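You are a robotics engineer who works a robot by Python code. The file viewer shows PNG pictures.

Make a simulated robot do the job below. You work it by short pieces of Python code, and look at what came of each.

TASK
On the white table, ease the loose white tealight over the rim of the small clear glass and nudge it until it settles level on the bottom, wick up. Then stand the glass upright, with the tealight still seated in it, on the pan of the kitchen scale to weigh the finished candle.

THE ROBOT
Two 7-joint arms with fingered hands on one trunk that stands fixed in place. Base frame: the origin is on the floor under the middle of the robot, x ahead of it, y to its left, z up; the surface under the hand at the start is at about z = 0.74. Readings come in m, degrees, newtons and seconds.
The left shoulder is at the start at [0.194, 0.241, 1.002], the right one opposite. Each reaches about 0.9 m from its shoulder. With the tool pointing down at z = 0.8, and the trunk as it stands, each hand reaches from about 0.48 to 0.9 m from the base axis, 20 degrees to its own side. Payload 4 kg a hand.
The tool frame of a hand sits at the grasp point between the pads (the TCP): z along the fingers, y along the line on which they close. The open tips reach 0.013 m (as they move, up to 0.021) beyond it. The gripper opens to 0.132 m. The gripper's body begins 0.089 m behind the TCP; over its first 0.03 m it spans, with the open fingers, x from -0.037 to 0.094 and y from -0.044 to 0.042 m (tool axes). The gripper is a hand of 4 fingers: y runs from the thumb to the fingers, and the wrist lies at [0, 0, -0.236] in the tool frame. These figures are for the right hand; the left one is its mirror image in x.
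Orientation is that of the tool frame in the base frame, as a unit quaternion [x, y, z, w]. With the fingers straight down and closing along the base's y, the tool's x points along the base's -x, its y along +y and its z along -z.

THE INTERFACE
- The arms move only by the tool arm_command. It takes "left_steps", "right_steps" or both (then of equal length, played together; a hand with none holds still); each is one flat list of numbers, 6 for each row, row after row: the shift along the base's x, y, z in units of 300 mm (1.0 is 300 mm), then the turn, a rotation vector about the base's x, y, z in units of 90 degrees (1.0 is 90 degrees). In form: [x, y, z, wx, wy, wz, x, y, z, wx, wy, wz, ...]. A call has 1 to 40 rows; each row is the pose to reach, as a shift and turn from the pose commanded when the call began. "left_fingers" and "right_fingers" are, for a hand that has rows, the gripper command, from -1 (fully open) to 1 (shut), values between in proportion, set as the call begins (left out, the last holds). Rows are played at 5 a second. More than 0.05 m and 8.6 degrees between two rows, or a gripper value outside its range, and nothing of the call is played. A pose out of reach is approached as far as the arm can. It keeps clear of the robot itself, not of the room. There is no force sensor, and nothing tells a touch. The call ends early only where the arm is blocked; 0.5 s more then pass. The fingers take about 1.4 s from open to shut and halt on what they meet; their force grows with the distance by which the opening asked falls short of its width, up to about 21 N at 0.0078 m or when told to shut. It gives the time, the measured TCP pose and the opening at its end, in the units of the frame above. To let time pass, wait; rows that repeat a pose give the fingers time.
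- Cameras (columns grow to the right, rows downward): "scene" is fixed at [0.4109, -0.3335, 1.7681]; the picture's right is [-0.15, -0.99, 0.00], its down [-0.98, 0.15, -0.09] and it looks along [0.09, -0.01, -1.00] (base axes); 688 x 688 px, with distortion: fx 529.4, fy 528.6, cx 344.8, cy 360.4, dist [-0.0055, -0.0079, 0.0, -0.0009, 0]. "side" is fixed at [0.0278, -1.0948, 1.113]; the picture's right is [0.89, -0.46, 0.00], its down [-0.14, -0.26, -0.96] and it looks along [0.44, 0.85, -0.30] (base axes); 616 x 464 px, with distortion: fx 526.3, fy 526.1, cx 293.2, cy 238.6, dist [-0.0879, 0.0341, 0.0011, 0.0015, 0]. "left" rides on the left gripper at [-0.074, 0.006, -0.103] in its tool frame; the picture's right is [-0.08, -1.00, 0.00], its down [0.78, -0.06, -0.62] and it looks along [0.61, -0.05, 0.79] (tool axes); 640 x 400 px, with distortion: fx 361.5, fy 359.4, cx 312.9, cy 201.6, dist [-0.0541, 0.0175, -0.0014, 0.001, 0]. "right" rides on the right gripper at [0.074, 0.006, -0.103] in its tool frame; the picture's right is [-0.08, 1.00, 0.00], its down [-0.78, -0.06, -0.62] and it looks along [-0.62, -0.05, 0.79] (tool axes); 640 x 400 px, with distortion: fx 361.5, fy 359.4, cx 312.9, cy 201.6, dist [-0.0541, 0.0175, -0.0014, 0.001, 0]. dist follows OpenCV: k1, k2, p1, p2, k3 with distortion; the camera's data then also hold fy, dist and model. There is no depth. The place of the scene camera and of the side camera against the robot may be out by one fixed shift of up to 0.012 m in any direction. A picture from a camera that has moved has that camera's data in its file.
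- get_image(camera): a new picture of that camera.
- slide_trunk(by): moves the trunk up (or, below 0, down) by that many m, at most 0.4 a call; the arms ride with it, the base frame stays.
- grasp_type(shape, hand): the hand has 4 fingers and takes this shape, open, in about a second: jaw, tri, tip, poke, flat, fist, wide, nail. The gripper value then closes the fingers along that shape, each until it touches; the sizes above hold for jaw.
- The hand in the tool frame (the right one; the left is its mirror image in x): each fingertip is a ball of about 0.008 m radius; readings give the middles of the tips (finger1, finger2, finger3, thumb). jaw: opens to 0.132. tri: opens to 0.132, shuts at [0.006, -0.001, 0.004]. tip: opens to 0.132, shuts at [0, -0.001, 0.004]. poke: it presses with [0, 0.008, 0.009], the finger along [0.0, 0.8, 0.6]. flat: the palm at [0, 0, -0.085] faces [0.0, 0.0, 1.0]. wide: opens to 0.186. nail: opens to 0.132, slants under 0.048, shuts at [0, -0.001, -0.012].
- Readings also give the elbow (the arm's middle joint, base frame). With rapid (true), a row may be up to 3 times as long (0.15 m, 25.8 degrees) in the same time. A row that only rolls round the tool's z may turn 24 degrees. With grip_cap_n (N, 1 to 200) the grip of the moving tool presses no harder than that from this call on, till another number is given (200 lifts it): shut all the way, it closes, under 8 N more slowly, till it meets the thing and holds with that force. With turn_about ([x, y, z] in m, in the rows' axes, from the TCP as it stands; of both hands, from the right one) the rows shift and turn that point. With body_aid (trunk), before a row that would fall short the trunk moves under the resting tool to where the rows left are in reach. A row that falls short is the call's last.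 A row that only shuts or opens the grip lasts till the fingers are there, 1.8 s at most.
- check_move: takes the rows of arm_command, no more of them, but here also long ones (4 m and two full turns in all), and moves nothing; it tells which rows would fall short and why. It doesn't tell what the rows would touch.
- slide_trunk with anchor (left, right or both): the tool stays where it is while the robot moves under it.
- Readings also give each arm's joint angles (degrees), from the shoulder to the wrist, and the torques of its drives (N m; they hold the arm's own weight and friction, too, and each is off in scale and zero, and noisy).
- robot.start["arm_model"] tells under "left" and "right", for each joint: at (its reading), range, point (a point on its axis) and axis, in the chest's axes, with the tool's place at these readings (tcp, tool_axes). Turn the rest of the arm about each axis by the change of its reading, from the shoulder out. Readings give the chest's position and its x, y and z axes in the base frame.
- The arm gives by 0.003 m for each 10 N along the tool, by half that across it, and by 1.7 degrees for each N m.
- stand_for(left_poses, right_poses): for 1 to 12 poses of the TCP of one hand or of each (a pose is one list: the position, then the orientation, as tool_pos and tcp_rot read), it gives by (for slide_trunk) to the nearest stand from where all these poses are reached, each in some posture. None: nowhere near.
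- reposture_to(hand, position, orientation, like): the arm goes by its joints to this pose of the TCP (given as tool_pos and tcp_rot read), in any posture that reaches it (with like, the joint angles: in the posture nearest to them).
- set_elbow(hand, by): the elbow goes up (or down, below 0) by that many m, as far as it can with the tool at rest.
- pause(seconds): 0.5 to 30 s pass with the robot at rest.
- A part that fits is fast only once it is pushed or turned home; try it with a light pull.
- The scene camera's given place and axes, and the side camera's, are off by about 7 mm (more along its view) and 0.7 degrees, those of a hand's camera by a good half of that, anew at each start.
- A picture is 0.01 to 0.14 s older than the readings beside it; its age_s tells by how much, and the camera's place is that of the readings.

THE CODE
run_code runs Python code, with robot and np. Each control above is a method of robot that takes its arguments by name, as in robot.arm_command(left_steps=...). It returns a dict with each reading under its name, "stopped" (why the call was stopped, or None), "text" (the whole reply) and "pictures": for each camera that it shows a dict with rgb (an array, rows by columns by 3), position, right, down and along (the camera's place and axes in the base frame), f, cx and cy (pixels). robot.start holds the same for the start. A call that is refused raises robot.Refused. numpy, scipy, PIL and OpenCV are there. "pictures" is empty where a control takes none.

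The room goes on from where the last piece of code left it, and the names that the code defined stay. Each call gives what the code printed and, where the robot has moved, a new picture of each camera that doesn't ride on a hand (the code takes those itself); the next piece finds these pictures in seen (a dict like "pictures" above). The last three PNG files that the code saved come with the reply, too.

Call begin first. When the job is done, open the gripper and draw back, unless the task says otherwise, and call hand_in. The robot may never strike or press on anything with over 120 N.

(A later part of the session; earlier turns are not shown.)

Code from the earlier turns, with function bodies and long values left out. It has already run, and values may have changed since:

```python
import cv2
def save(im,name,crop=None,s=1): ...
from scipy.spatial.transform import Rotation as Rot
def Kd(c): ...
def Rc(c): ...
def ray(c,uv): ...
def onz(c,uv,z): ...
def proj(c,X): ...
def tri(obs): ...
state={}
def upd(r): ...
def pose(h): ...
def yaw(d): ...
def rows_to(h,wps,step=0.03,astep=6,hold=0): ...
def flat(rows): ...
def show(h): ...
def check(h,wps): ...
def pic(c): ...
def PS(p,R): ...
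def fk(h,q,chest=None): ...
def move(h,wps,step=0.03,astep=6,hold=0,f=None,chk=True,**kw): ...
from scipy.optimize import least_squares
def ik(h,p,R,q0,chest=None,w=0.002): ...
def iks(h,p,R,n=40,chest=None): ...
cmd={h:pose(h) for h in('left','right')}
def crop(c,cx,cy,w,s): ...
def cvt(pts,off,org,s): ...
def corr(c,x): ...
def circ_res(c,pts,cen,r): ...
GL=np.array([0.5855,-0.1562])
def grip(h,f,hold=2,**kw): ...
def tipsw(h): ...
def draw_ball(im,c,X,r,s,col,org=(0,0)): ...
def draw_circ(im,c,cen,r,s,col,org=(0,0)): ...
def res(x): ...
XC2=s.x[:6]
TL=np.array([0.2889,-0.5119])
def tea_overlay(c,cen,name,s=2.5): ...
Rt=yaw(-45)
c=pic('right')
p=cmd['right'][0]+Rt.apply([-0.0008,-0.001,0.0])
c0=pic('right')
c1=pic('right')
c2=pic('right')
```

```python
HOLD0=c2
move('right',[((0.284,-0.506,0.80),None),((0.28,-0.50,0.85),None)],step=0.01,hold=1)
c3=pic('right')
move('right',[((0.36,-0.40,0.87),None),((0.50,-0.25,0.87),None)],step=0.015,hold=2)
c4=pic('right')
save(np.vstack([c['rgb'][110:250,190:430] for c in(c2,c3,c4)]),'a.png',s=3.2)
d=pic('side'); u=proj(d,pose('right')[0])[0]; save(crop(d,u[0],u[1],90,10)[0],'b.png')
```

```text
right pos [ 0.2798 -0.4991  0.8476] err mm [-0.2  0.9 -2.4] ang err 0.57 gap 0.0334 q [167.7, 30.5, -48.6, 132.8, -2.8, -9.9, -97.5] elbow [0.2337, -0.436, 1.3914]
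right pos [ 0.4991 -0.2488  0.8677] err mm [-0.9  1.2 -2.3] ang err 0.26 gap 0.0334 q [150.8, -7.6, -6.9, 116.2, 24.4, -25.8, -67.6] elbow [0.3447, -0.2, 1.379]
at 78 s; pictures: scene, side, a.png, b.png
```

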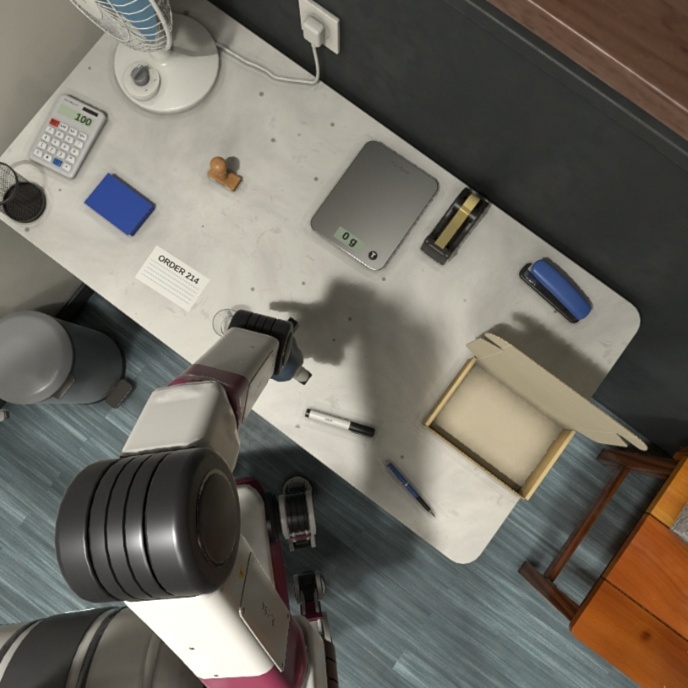

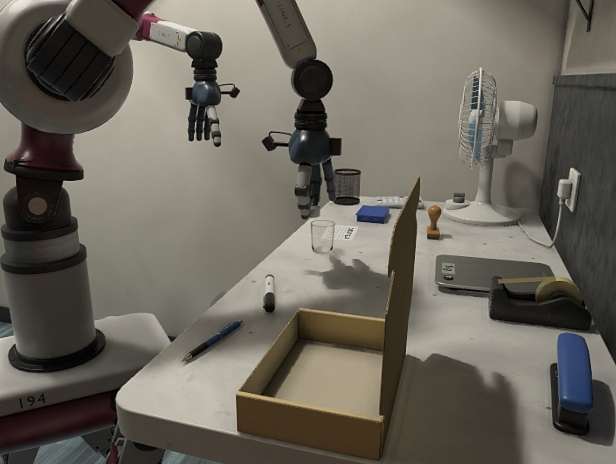

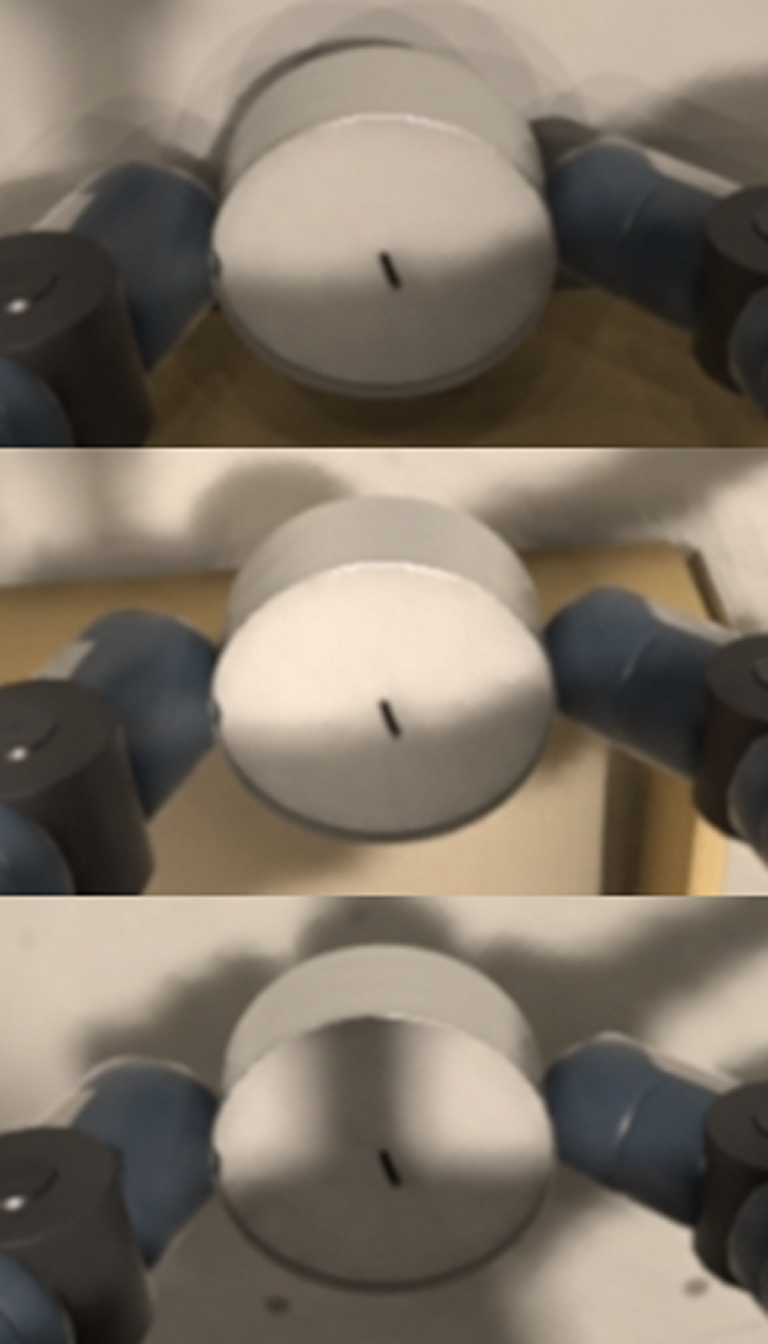

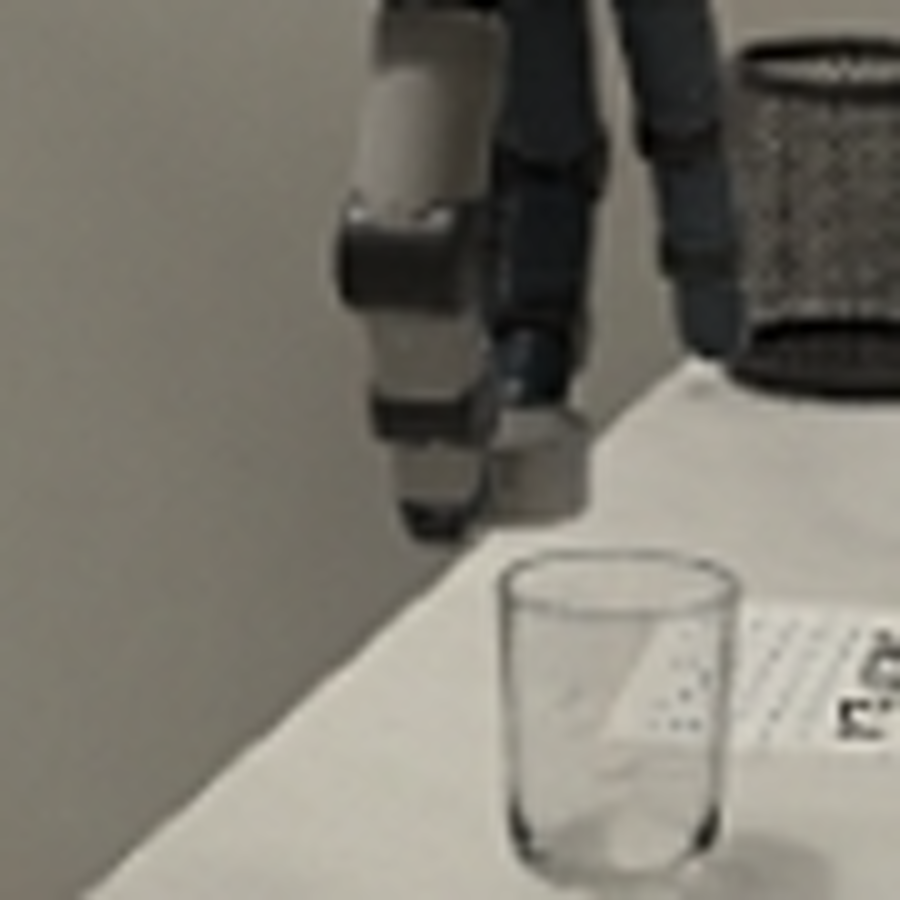

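```python
RL=Rot.from_euler('x',-35,degrees=True)*yaw(90)
check('left',[((0.56,0.14,0.93),yaw(60)),((0.585,0.02,0.84),RL)])
check('right',[((GL[0],GL[1],0.86),None),((GL[0],GL[1],0.815),None)])
show('left')
```

```text
every row is in reach
left fingertips at the last pose, as now bent (base frame): [[0.512, 0.035, 0.822], [0.512, 0.016, 0.835], [0.512, -0.002, 0.848], [0.662, 0.017, 0.836]]
every row is in reach
right fingertips at the last pose, as now bent (base frame): [[0.633, -0.075, 0.816], [0.603, -0.138, 0.808], [0.666, -0.107, 0.816], [0.566, -0.175, 0.809]]
left pos [0.4668 0.2487 0.9513] err mm [ 0.6 -2.2 -1.3] ang err 0.0 gap 0.1318 q [140.3, 53.2, 52.2, 123.0, 106.4, 74.3, -30.0] elbow [0.2876, 0.502, 1.2659]
at 78 s; pictures: scene, side
```

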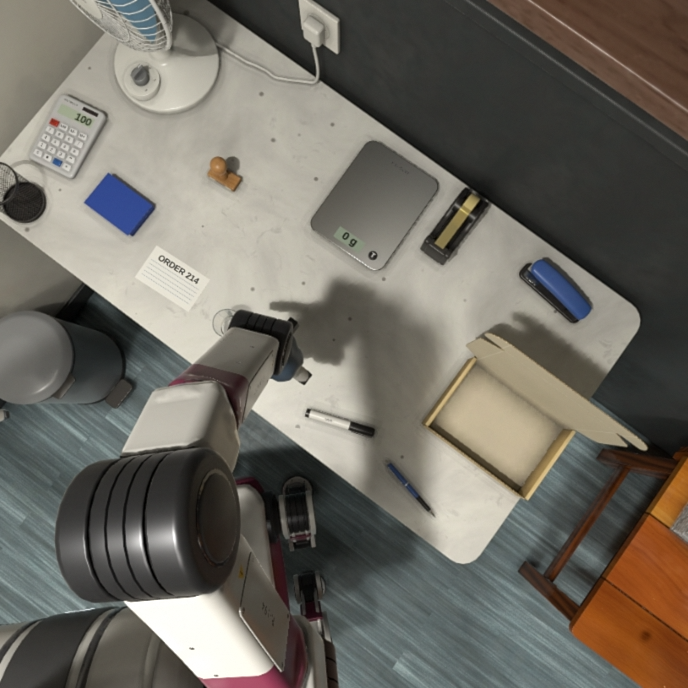

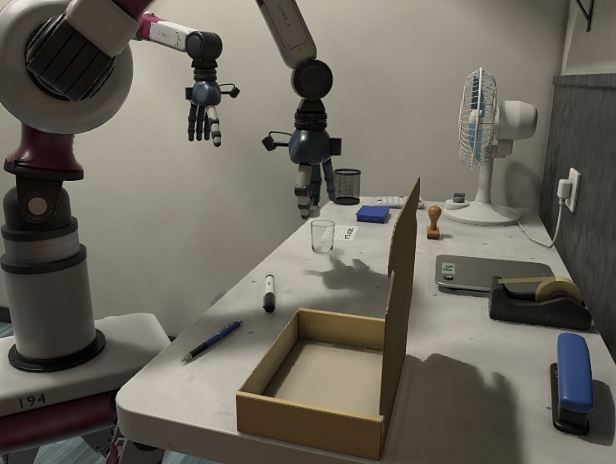

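```python
move('left',[((0.56,0.14,0.93),yaw(60)),((0.585,0.02,0.84),RL)],hold=1)
move('right',[((GL[0],GL[1],0.865),None),((GL[0],GL[1],0.84),None)],step=0.012,hold=2)
cr=pic('right'); cl=pic('left')
save(cr['rgb'],'a.png',(170,40,470,260),4); save(cl['rgb'],'b.png',s=2)
```

```text
left pos [0.5852 0.02   0.8391] err mm [ 0.2  0.  -0.9] ang err 0.17 gap 0.1318 q [109.4, 29.3, 60.2, 91.7, 126.8, 36.8, 39.2] elbow [0.4139, 0.388, 1.1686]
right pos [ 0.585  -0.1559  0.8378] err mm [-0.5  0.3 -2.2] ang err 0.26 gap 0.0334 q [138.2, -14.3, -0.5, 93.1, 16.4, -34.5, -47.5] elbow [0.3826, -0.1585, 1.3207]
at 86 s; pictures: scene, side, a.png, b.png
```

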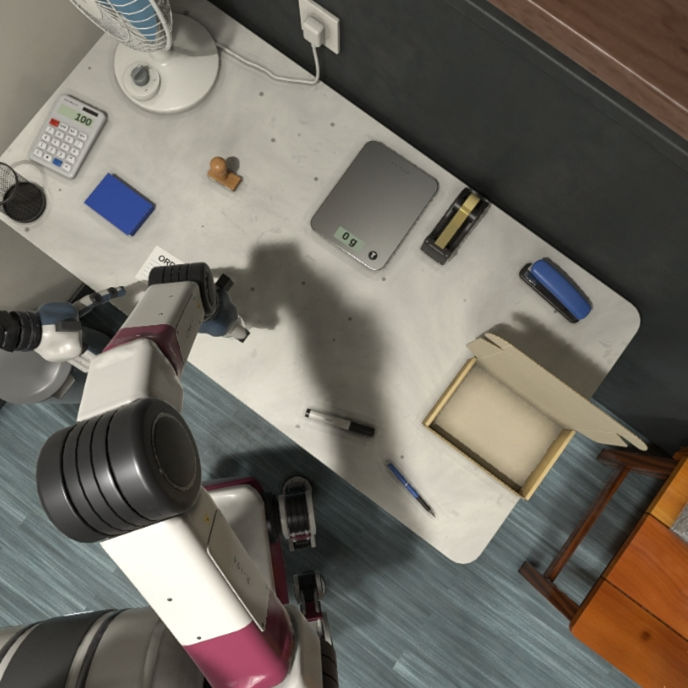

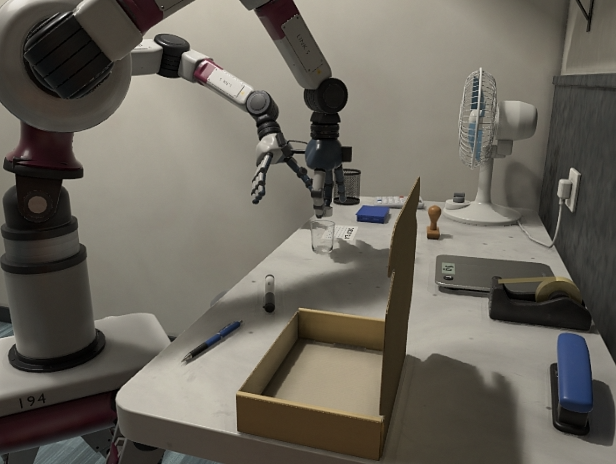

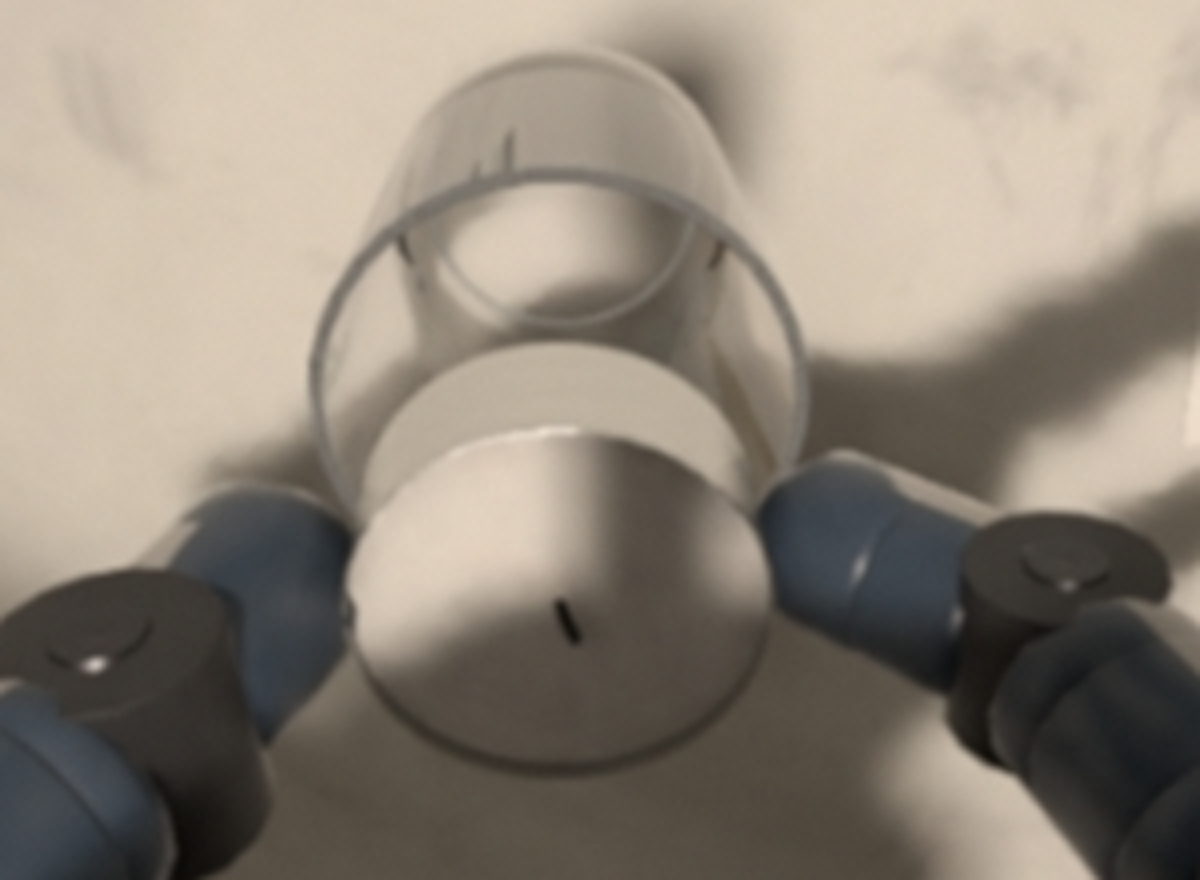

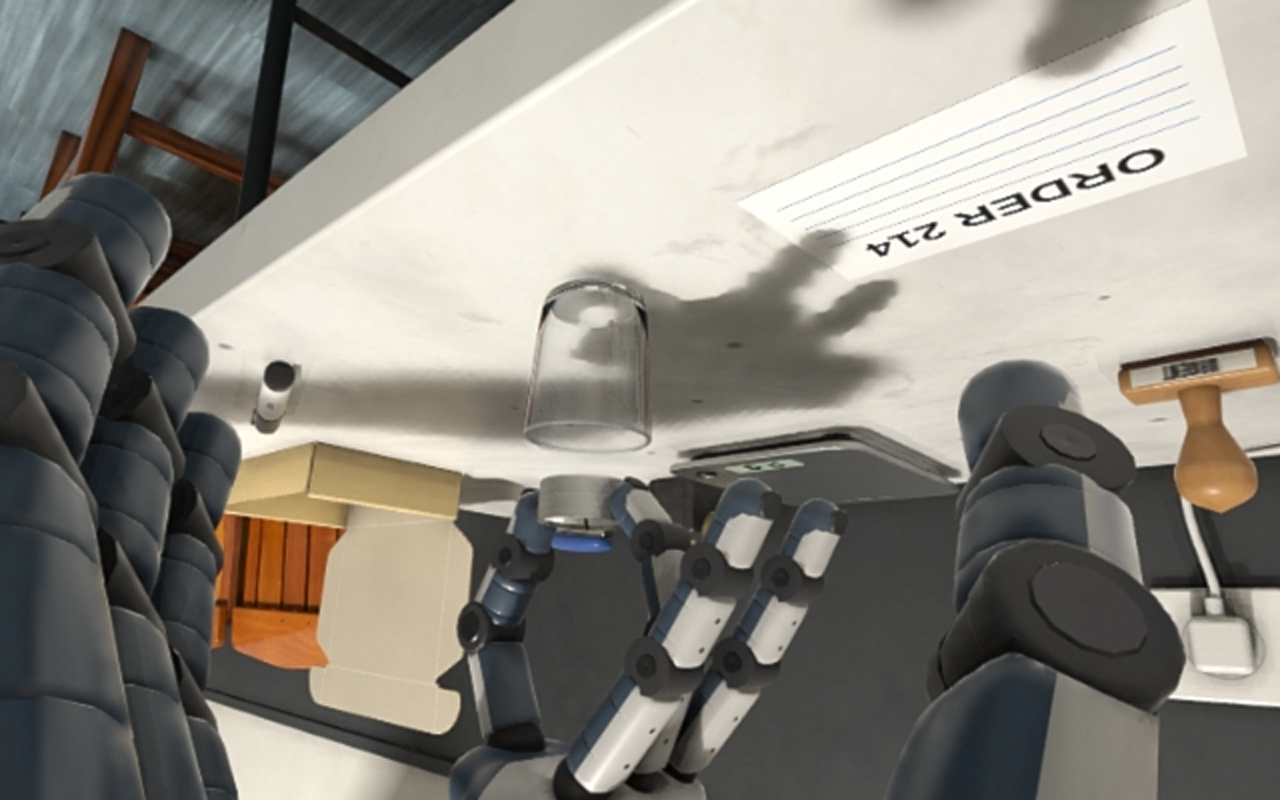

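```python
def lzoom(cl,name,box=(235,125,355,285),s=6):
    x0,y0,x1,y1=box; im=cv2.resize(cl['rgb'][y0:y1,x0:x1],None,fx=s,fy=s,interpolation=cv2.INTER_CUBIC)[::-1,::-1]
    if name: save(np.ascontiguousarray(im),name)
    return im
lzoom(cl,'b.png')
def fit_circle(c,pts,r,x0,tilt=True):
    t=np.linspace(0,2*np.pi,1441)
    def res(x):
        R=Rot.from_rotvec([x[3],x[4],0]) if tilt else Rot.identity()
        Q=proj(c,x[:3]+R.apply(r*np.c_[np.cos(t),np.sin(t),0*t])); cen=Q.mean(0); o=[]
        for u in np.array(pts):
            i=np.argmin(np.linalg.norm(Q[:-1]-u,axis=1)); tg=Q[i+1]-Q[i]; n=np.array([tg[1],-tg[0]])/np.linalg.norm(tg); o.append(n@(u-Q[i]))
        return np.r_[o,x[3:]*0.5]
    s=least_squares(res,np.r_[x0,0,0],x_scale=[.001]*3+[.01]*2); return s.x,np.sqrt(np.mean(s.fun**2))
cc=corr(cr,XC2)
rp=cvt([(315,380),(804,380),(555,175),(400,226),(720,228),(335,305),(782,303),(335,480),(792,455)],(0,0),(170,40),4)
tp_=cvt([(347,600),(772,595),(560,426),(558,777),(450,457),(690,468),(400,715),(720,715),(470,761),(650,760)],(0,0),(170,40),4)
print('rim',fit_circle(cc,rp,0.0257,[*GL,0.805],False))
x,e=fit_circle(cc,tp_,0.0191,[*GL,0.838]); print('tea',x[:3],np.degrees(x[3:]),e, 'in tool',pose('right')[1].inv().apply(x[:3]-pose('right')[0]), np.degrees(pose('right')[1].inv().apply([x[3],x[4],0])))
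save(pic('side')['rgb'],'c.png',(295,190,355,265),12)
```

```text
rim (array([ 0.5851, -0.155 ,  0.8074,  0.    ,  0.    ]), np.float64(0.1473667176072463))
tea [ 0.5882 -0.1581  0.8378] [-1.7446 -0.8973] 0.3524240939320216 in tool [-0.0038  0.0007 -0.0001] [ 0.5982 -1.8684  0.0021]
at 86 s; pictures: b.png, c.png
```

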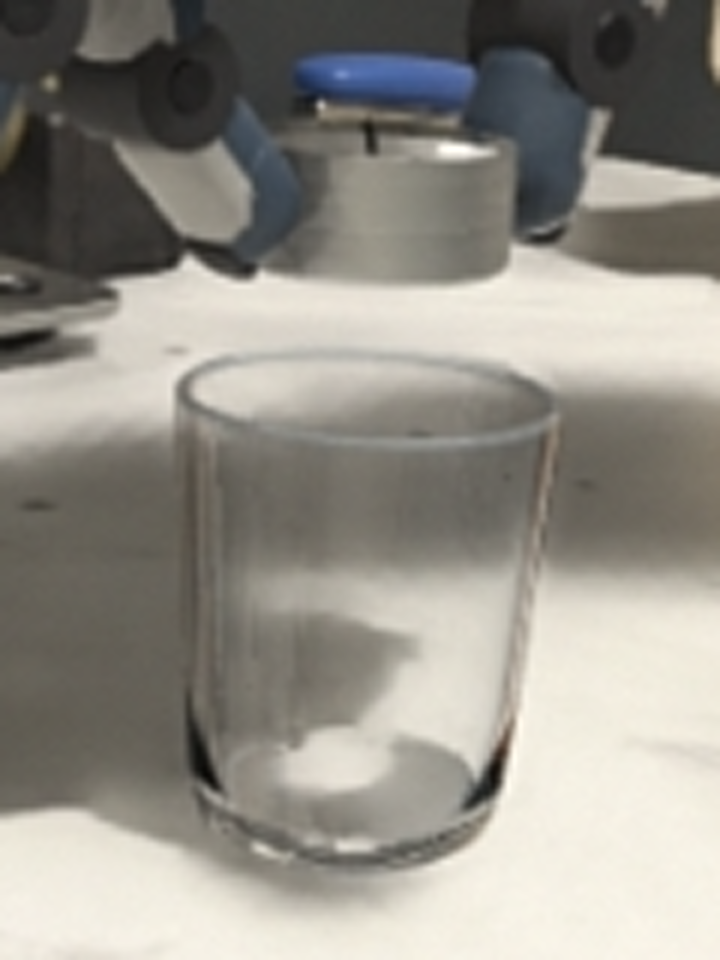

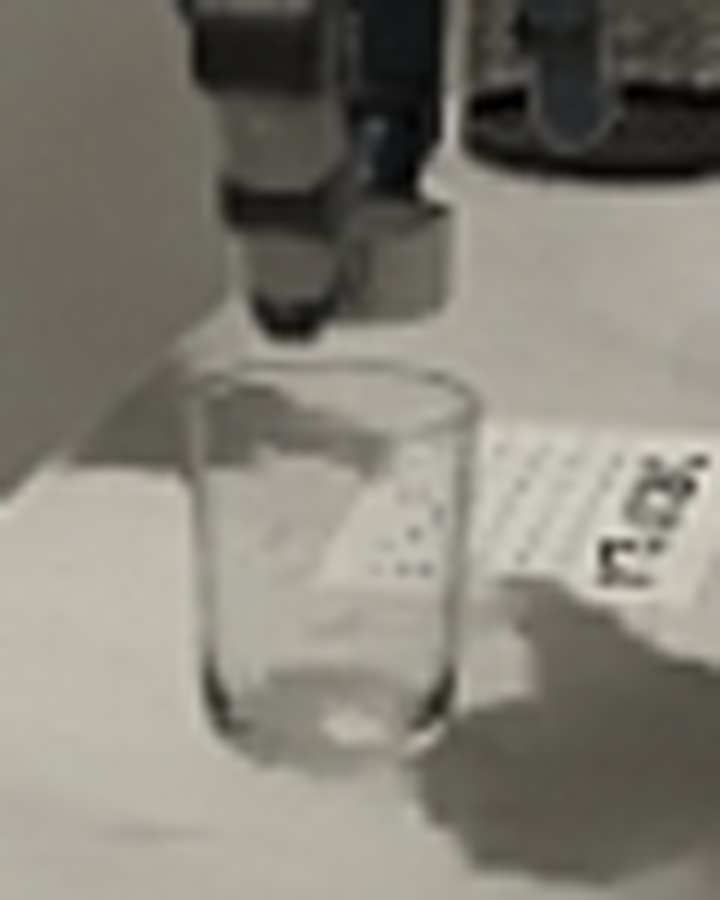

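```python
p=cmd['right'][0]+Rt.apply([0.0022,0,0])+[0,0,-0.012]
move('right',[(p,None)],step=0.004,hold=2)
cr=pic('right'); cl=pic('left')
save(cr['rgb'],'a.png',(170,40,470,260),4); lzoom(cl,'b.png',(235,180,355,280),9)
save(pic('side')['rgb'],'c.png',(295,190,355,265),12)
```

```text
right pos [ 0.583  -0.1548  0.8258] err mm [-0.9 -0.2 -2.2] ang err 0.26 gap 0.0334 q [136.8, -14.4, -0.4, 93.1, 16.4, -33.0, -47.4] elbow [0.3855, -0.1573, 1.3111]
at 87 s; pictures: scene, side, a.png, b.png, c.png
```

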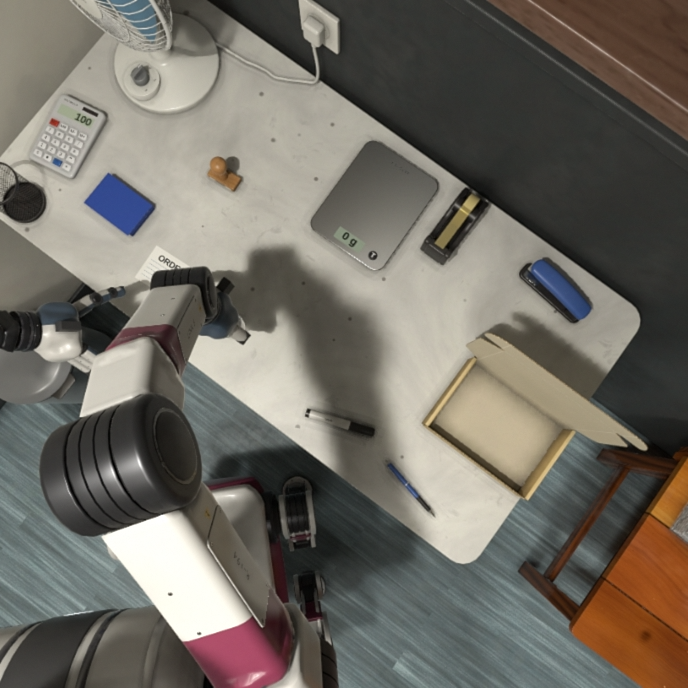

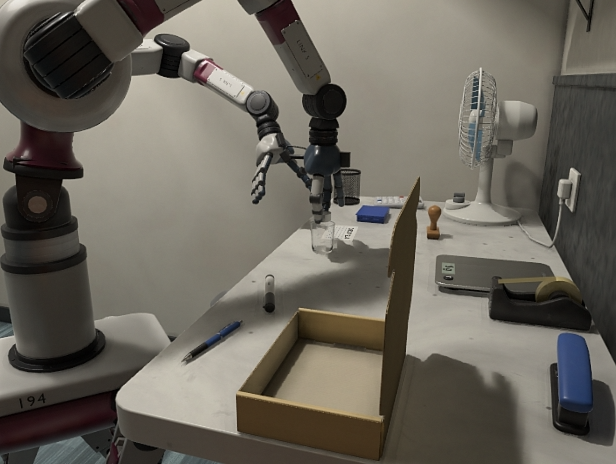

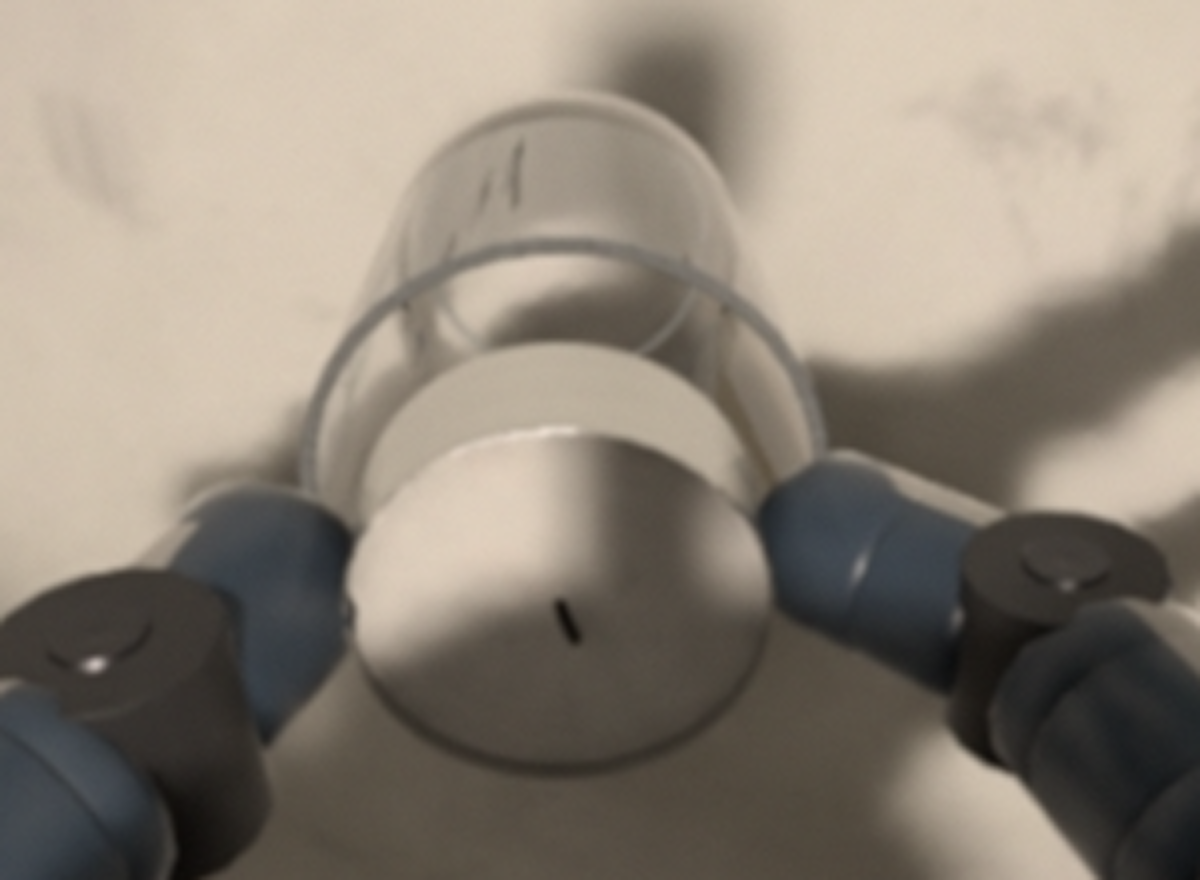

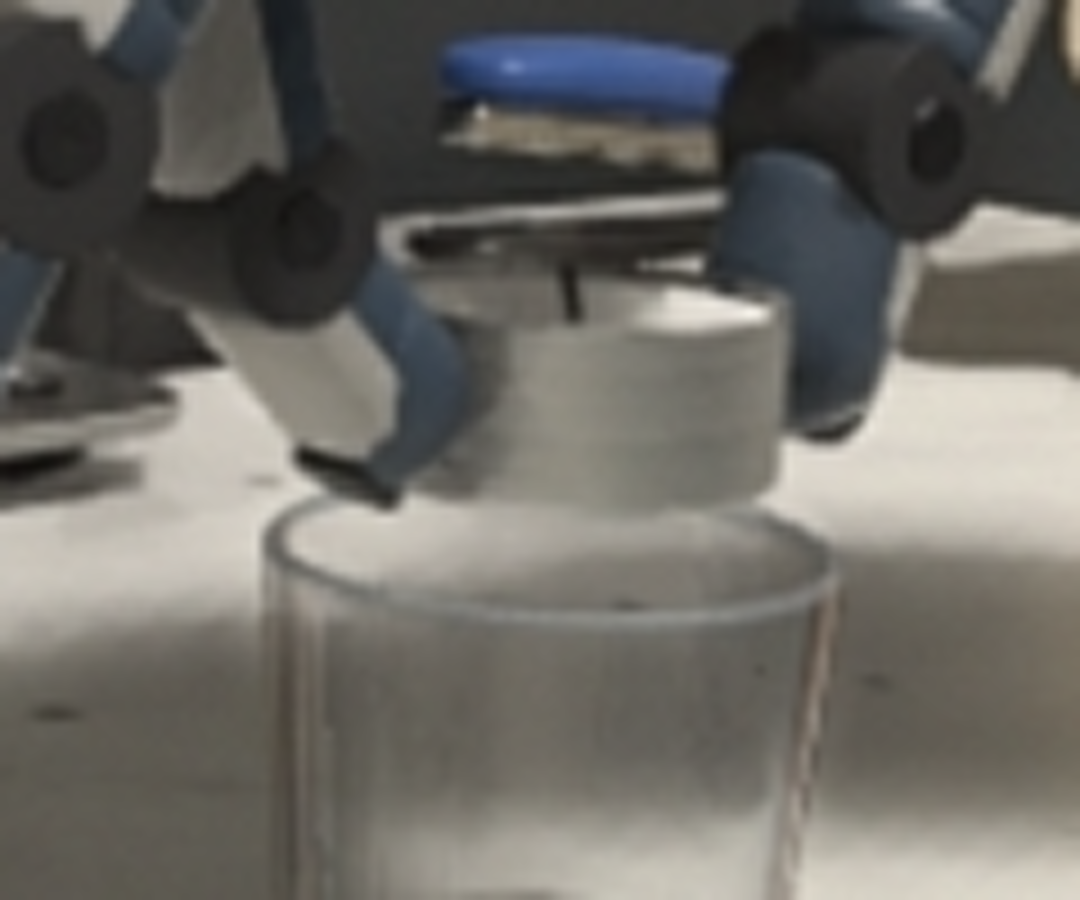

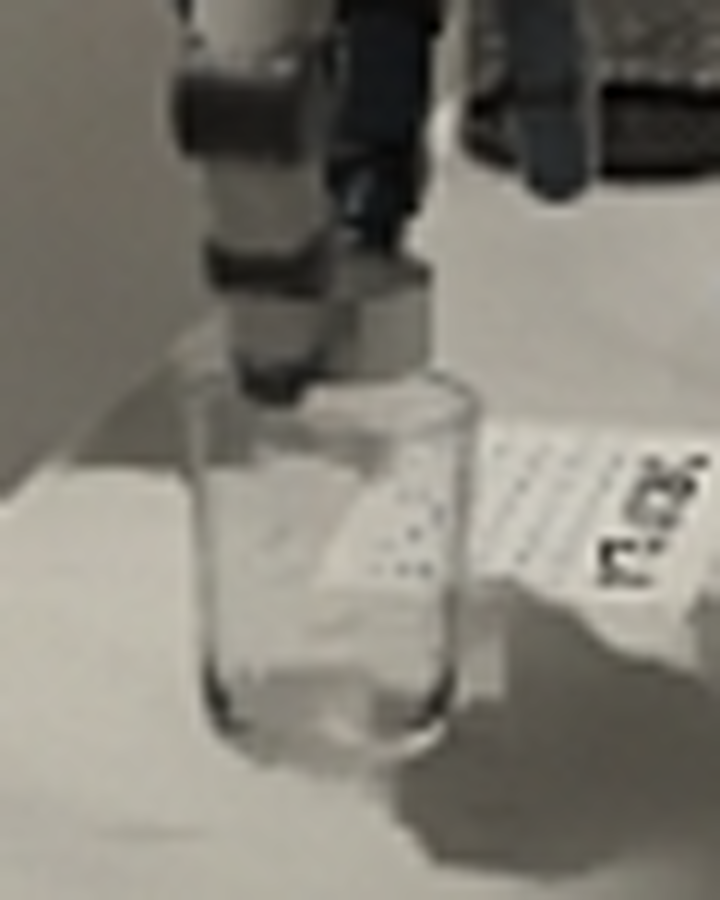

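```python
p=cmd['right'][0]+Rt.apply([-0.001,0.0003,0])+[0,0,-0.0065]
move('right',[(p,None)],step=0.002,hold=2)
cr=pic('right'); cl=pic('left')
save(cr['rgb'],'a.png',(170,40,470,260),4); lzoom(cl,'b.png',(235,180,355,280),9)
save(pic('side')['rgb'],'c.png',(295,190,355,265),12)
```

```text
right pos [ 0.5849 -0.1528  0.82  ] err mm [ 0.   2.3 -1.5] ang err 0.12 gap 0.0334 q [136.0, -14.3, -0.4, 92.6, 16.3, -32.6, -47.3] elbow [0.3887, -0.1542, 1.3095]
at 88 s; pictures: scene, side, a.png, b.png, c.png
```

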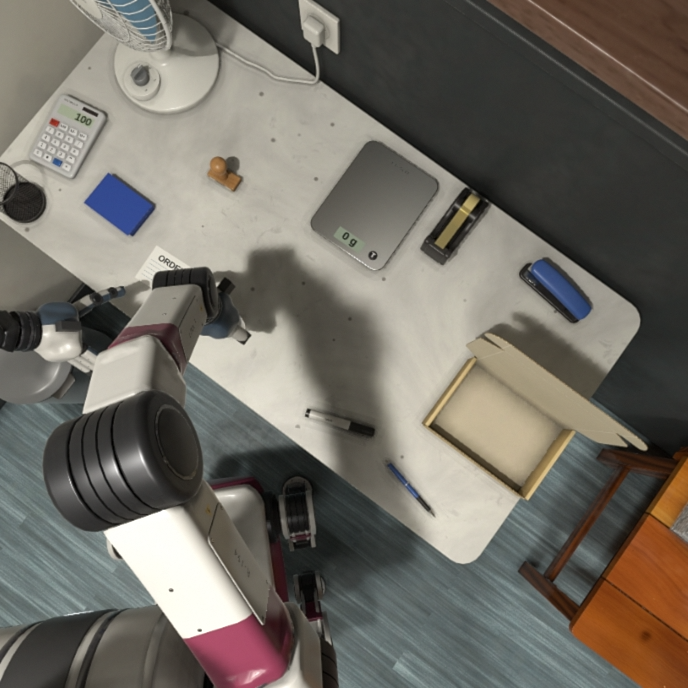

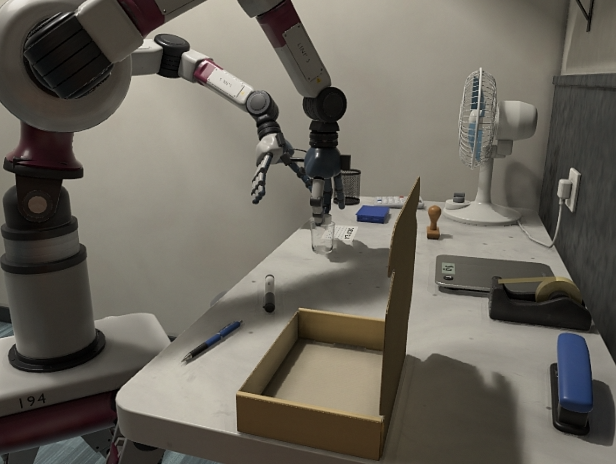

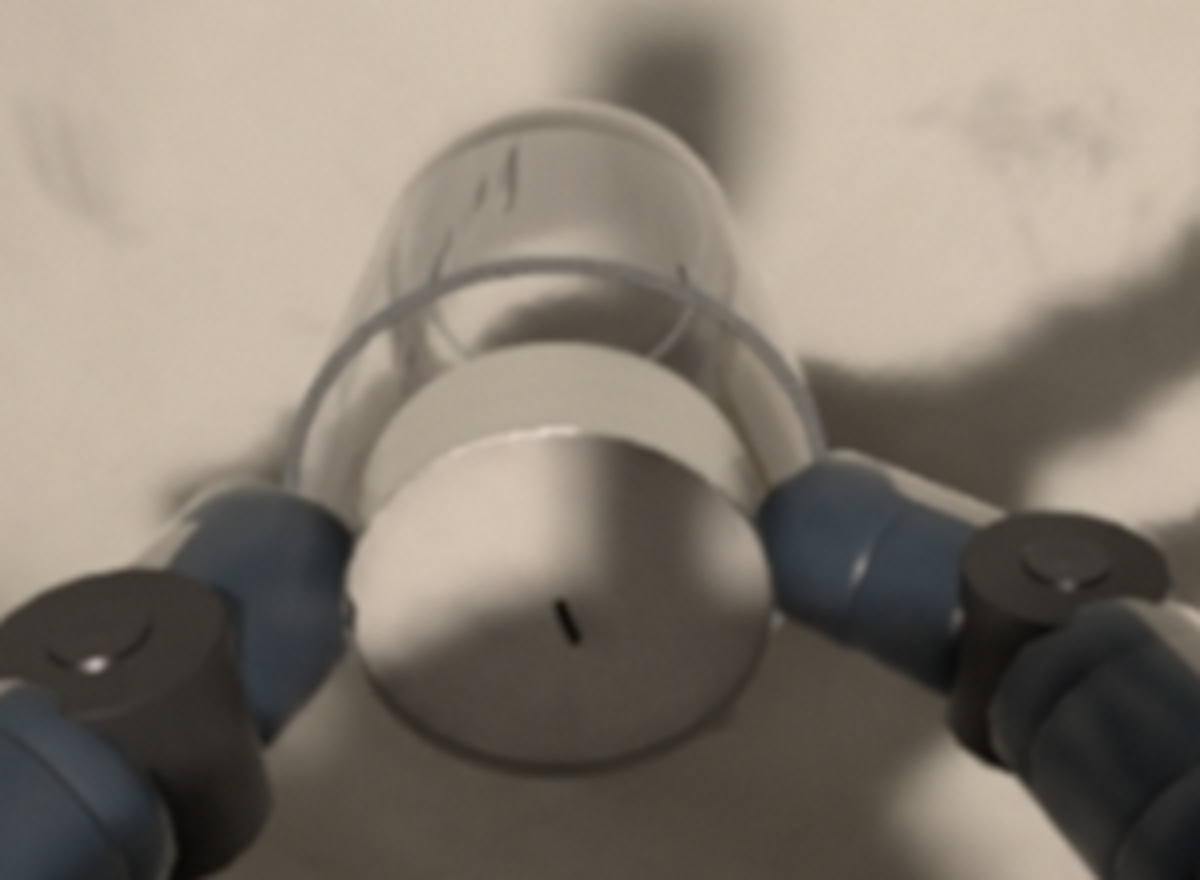

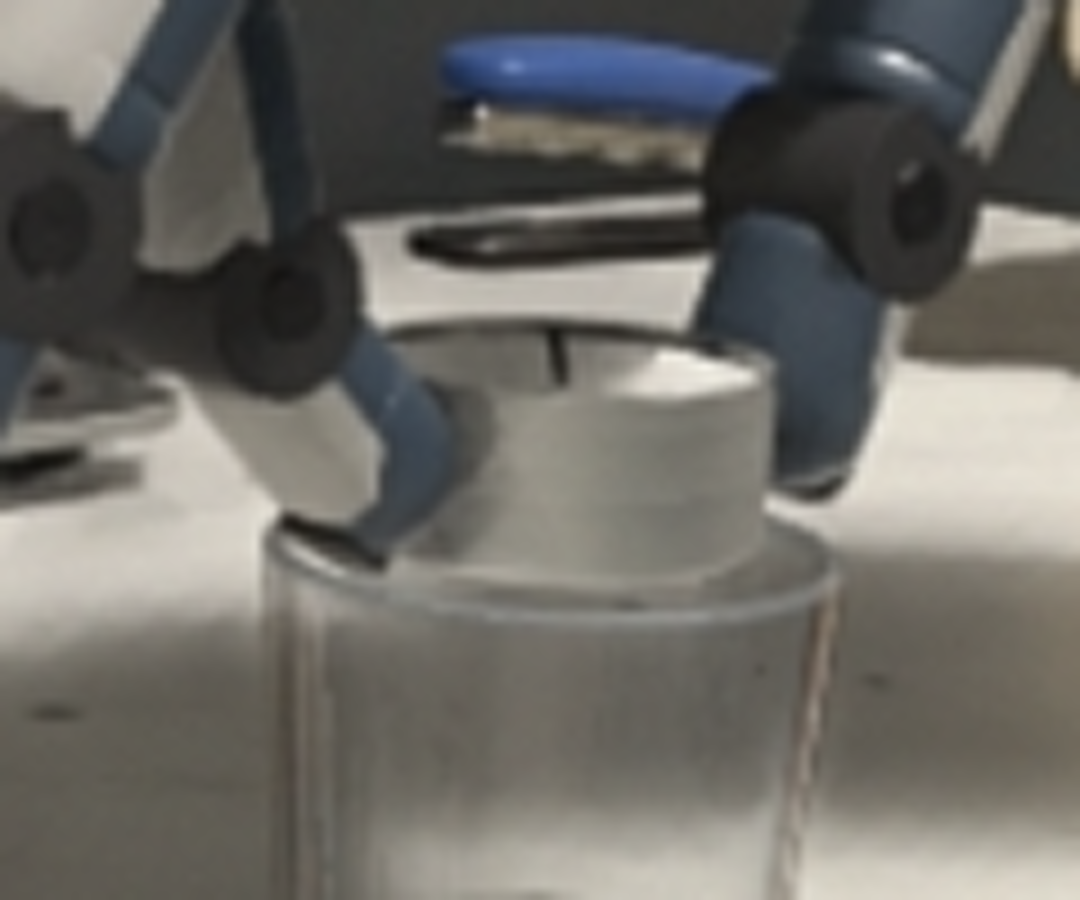

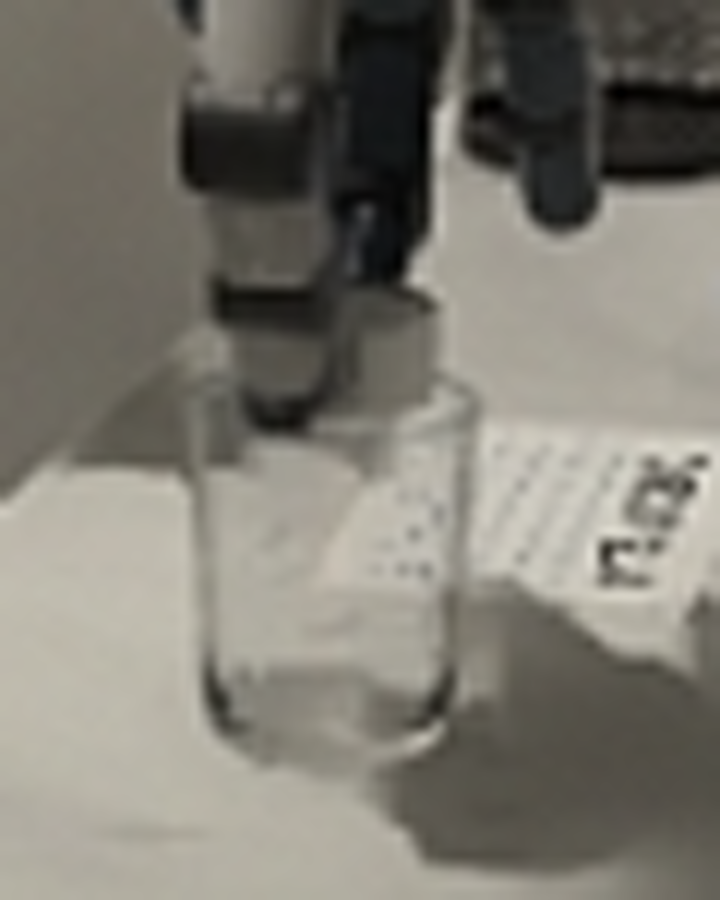

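```python
p=cmd['right'][0]+[0,0,-0.0012]
move('right',[(p,None)],step=0.002,hold=3)
cl0=pic('left')
grip('right',0.0,hold=5)
cr=pic('right'); cl=pic('left')
save(cr['rgb'],'a.png',(170,40,470,260),4); save(np.hstack([lzoom(cl0,None),lzoom(cl,None)]),'b.png')
```

```text
right pos [ 0.5841 -0.1541  0.8185] err mm [-0.8  1.  -1.8] ang err 0.12 gap 0.0334 q [135.8, -14.3, -0.4, 92.6, 16.3, -32.5, -47.3] elbow [0.3901, -0.1558, 1.3085]
f 0.0 gap 0.0664 [[0.0231, 0.1019, -0.0118], [0.0008, 0.041, 0.0049], [-0.0223, 0.1007, -0.0113], [-0.0003, -0.043, 0.0039]] None
at 91 s; pictures: scene, side, a.png, b.png
```

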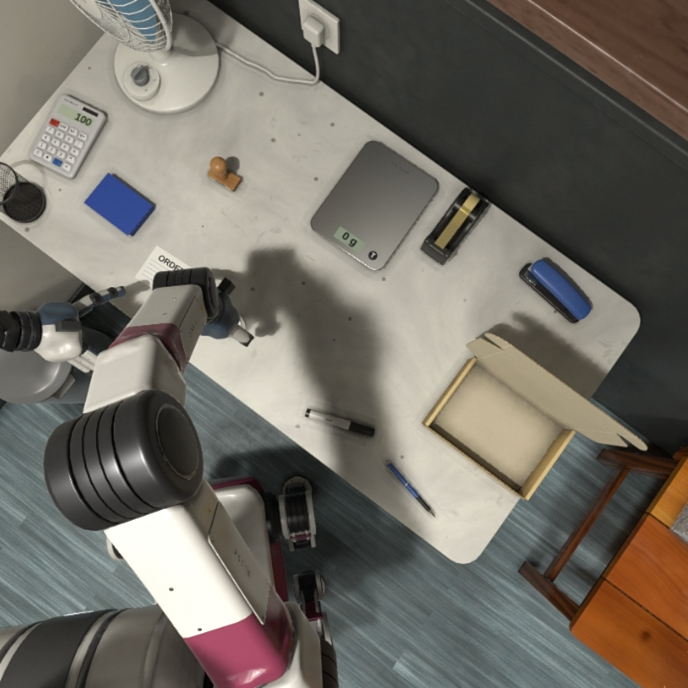

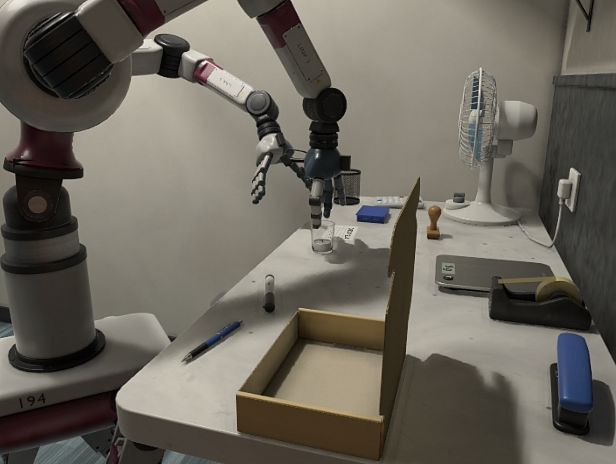

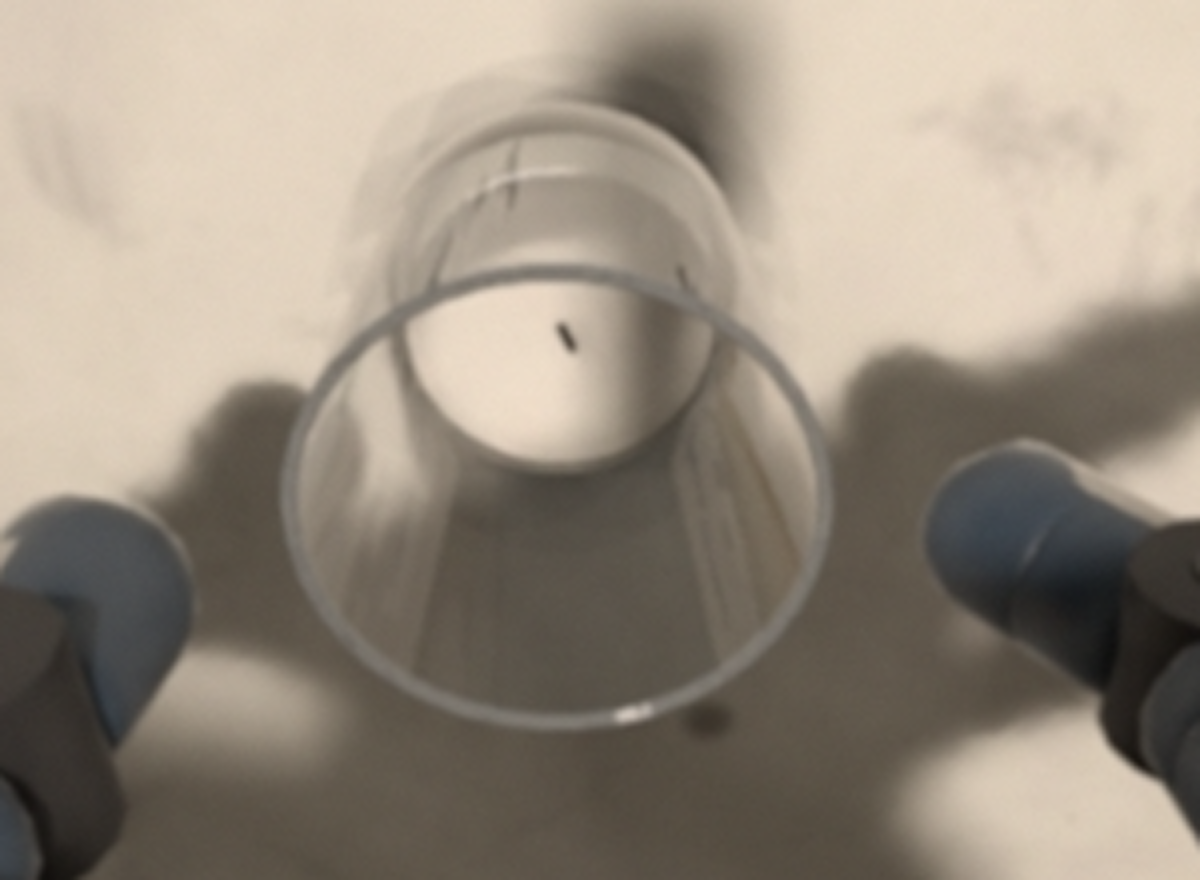

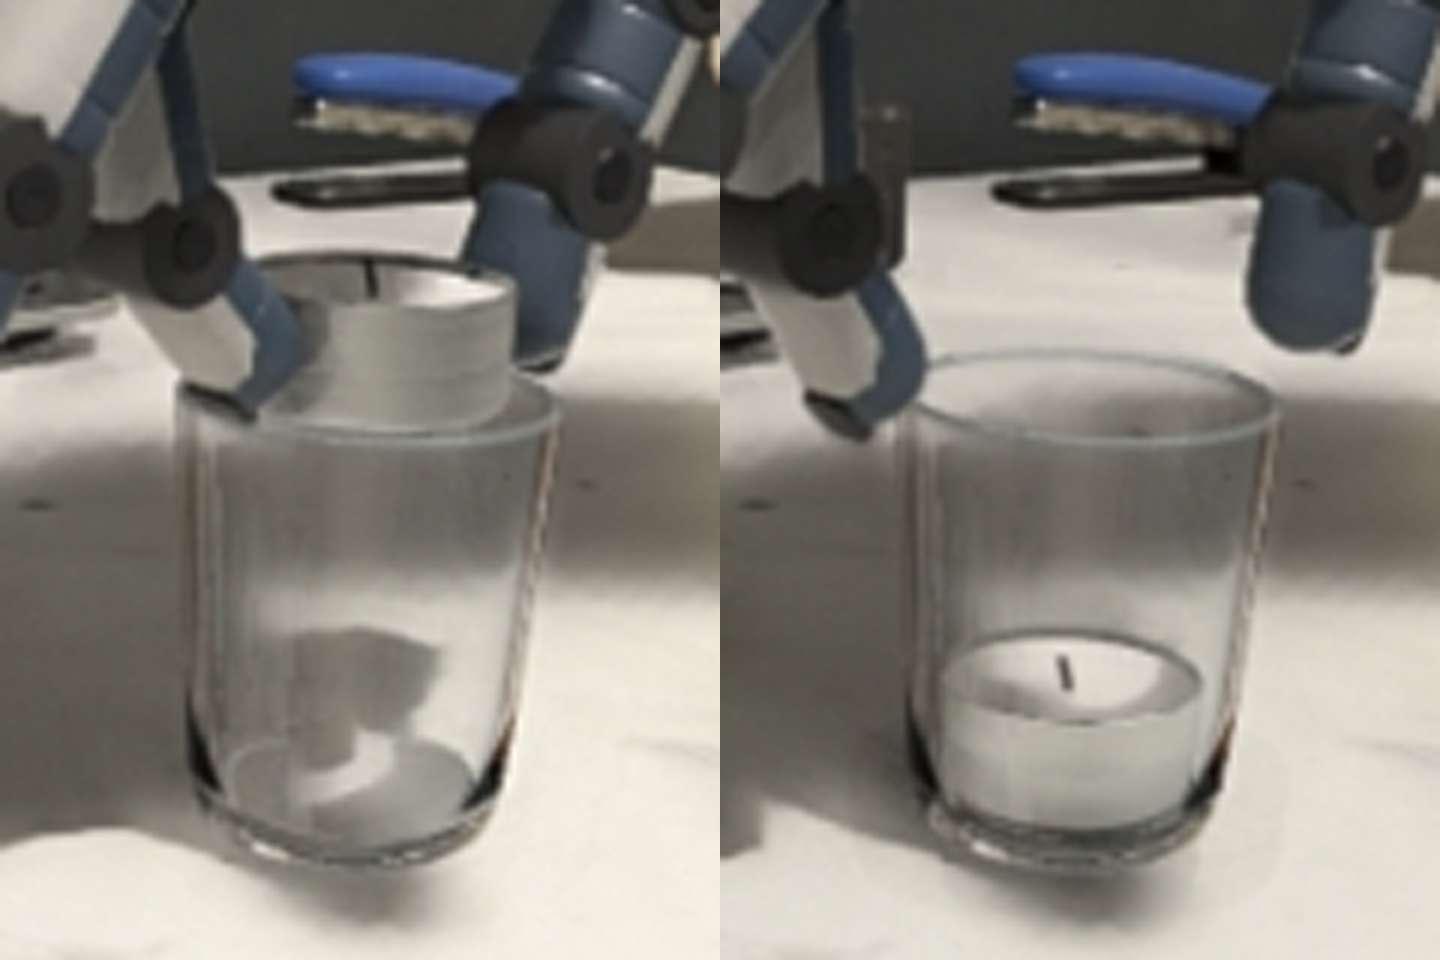

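```python
cc=corr(cr,XC2)
rp=cvt([(288,500),(825,495),(555,271),(555,722),(400,313),(715,315),(345,635),(770,635),(632,712)],(0,0),(170,40),4)
tp_=cvt([(402,320),(719,320),(560,168),(560,473),(480,188),(640,186),(450,433),(680,423),(420,250),(700,248)],(0,0),(170,40),4)
g,e=fit_circle(cc,rp,0.0257,[*GL,0.805],True); print('rim',g[:3],np.degrees(g[3:]),e)
x,e=fit_circle(cc,tp_,0.0191,[*GL,0.76]); print('tea',x[:3],np.degrees(x[3:]),e)
def lun(pts,box=(235,125,355,285),s=6,offx=720):
    x0,y0,x1,y1=box; W=(x1-x0)*s;H=(y1-y0)*s
    return cvt([(W-1-(x-offx),H-1-y) for x,y in pts],(0,0),(x0,y0),s)
lr=lun([(1278,408),(1090,352),(1100,442),(1000,356),(1200,368),(1000,432),(1200,438)])+lun([(180,388)],offx=0)
lt=lun([(944,678),(1202,682),(1070,634),(1075,723),(1000,640),(1150,646),(1000,714),(1150,715)])
g,e=fit_circle(cl,lr,0.0257,[*GL,0.805],True); print('L rim',g[:3],np.degrees(g[3:]),e)
x,e=fit_circle(cl,lt,0.0191,[*GL,0.76]); print('L tea',x[:3],np.degrees(x[3:]),e)
# heights on the near side of the glass axis
for n,uv,rr in [('tea top front',(1075,723),0.019),('tea bottom front',(1075,832),0.019),('glass foot front',(1075,868),0.019)]:
    o,v=ray(cl,lun([uv])[0]); t=(g[1]+rr-o[1])/v[1]; print(n,o+v*t)
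lzoom(cl,'a.png',(255,130,340,190),12)
move('right',[(cmd['right'][0]+[0,0,0.05],None)],step=0.015,hold=1)
```

```text
rim [ 0.5856 -0.1551  0.8066] [0.3931 0.4853] 0.09058302981114962
tea [ 0.586  -0.1553  0.763 ] [-6.4007 -3.7822] 0.1955900824411544
L rim [ 0.5784 -0.1475  0.8095] [0.4281 0.6397] 0.12038990344033103
L tea [ 0.5781 -0.1606  0.7629] [1.2773 2.1042] 0.07825322177895726
tea top front [ 0.5776 -0.1285  0.7688]
tea bottom front [ 0.5766 -0.1285  0.7528]
glass foot front [ 0.5763 -0.1285  0.7474]
right pos [ 0.5848 -0.1544  0.8674] err mm [-0.1  0.7 -2.9] ang err 0.12 gap 0.0665 q [142.3, -14.0, 0.1, 94.2, 15.5, -37.2, -46.8] elbow [0.3677, -0.1581, 1.336]
at 93 s; pictures: scene, side, a.png
```

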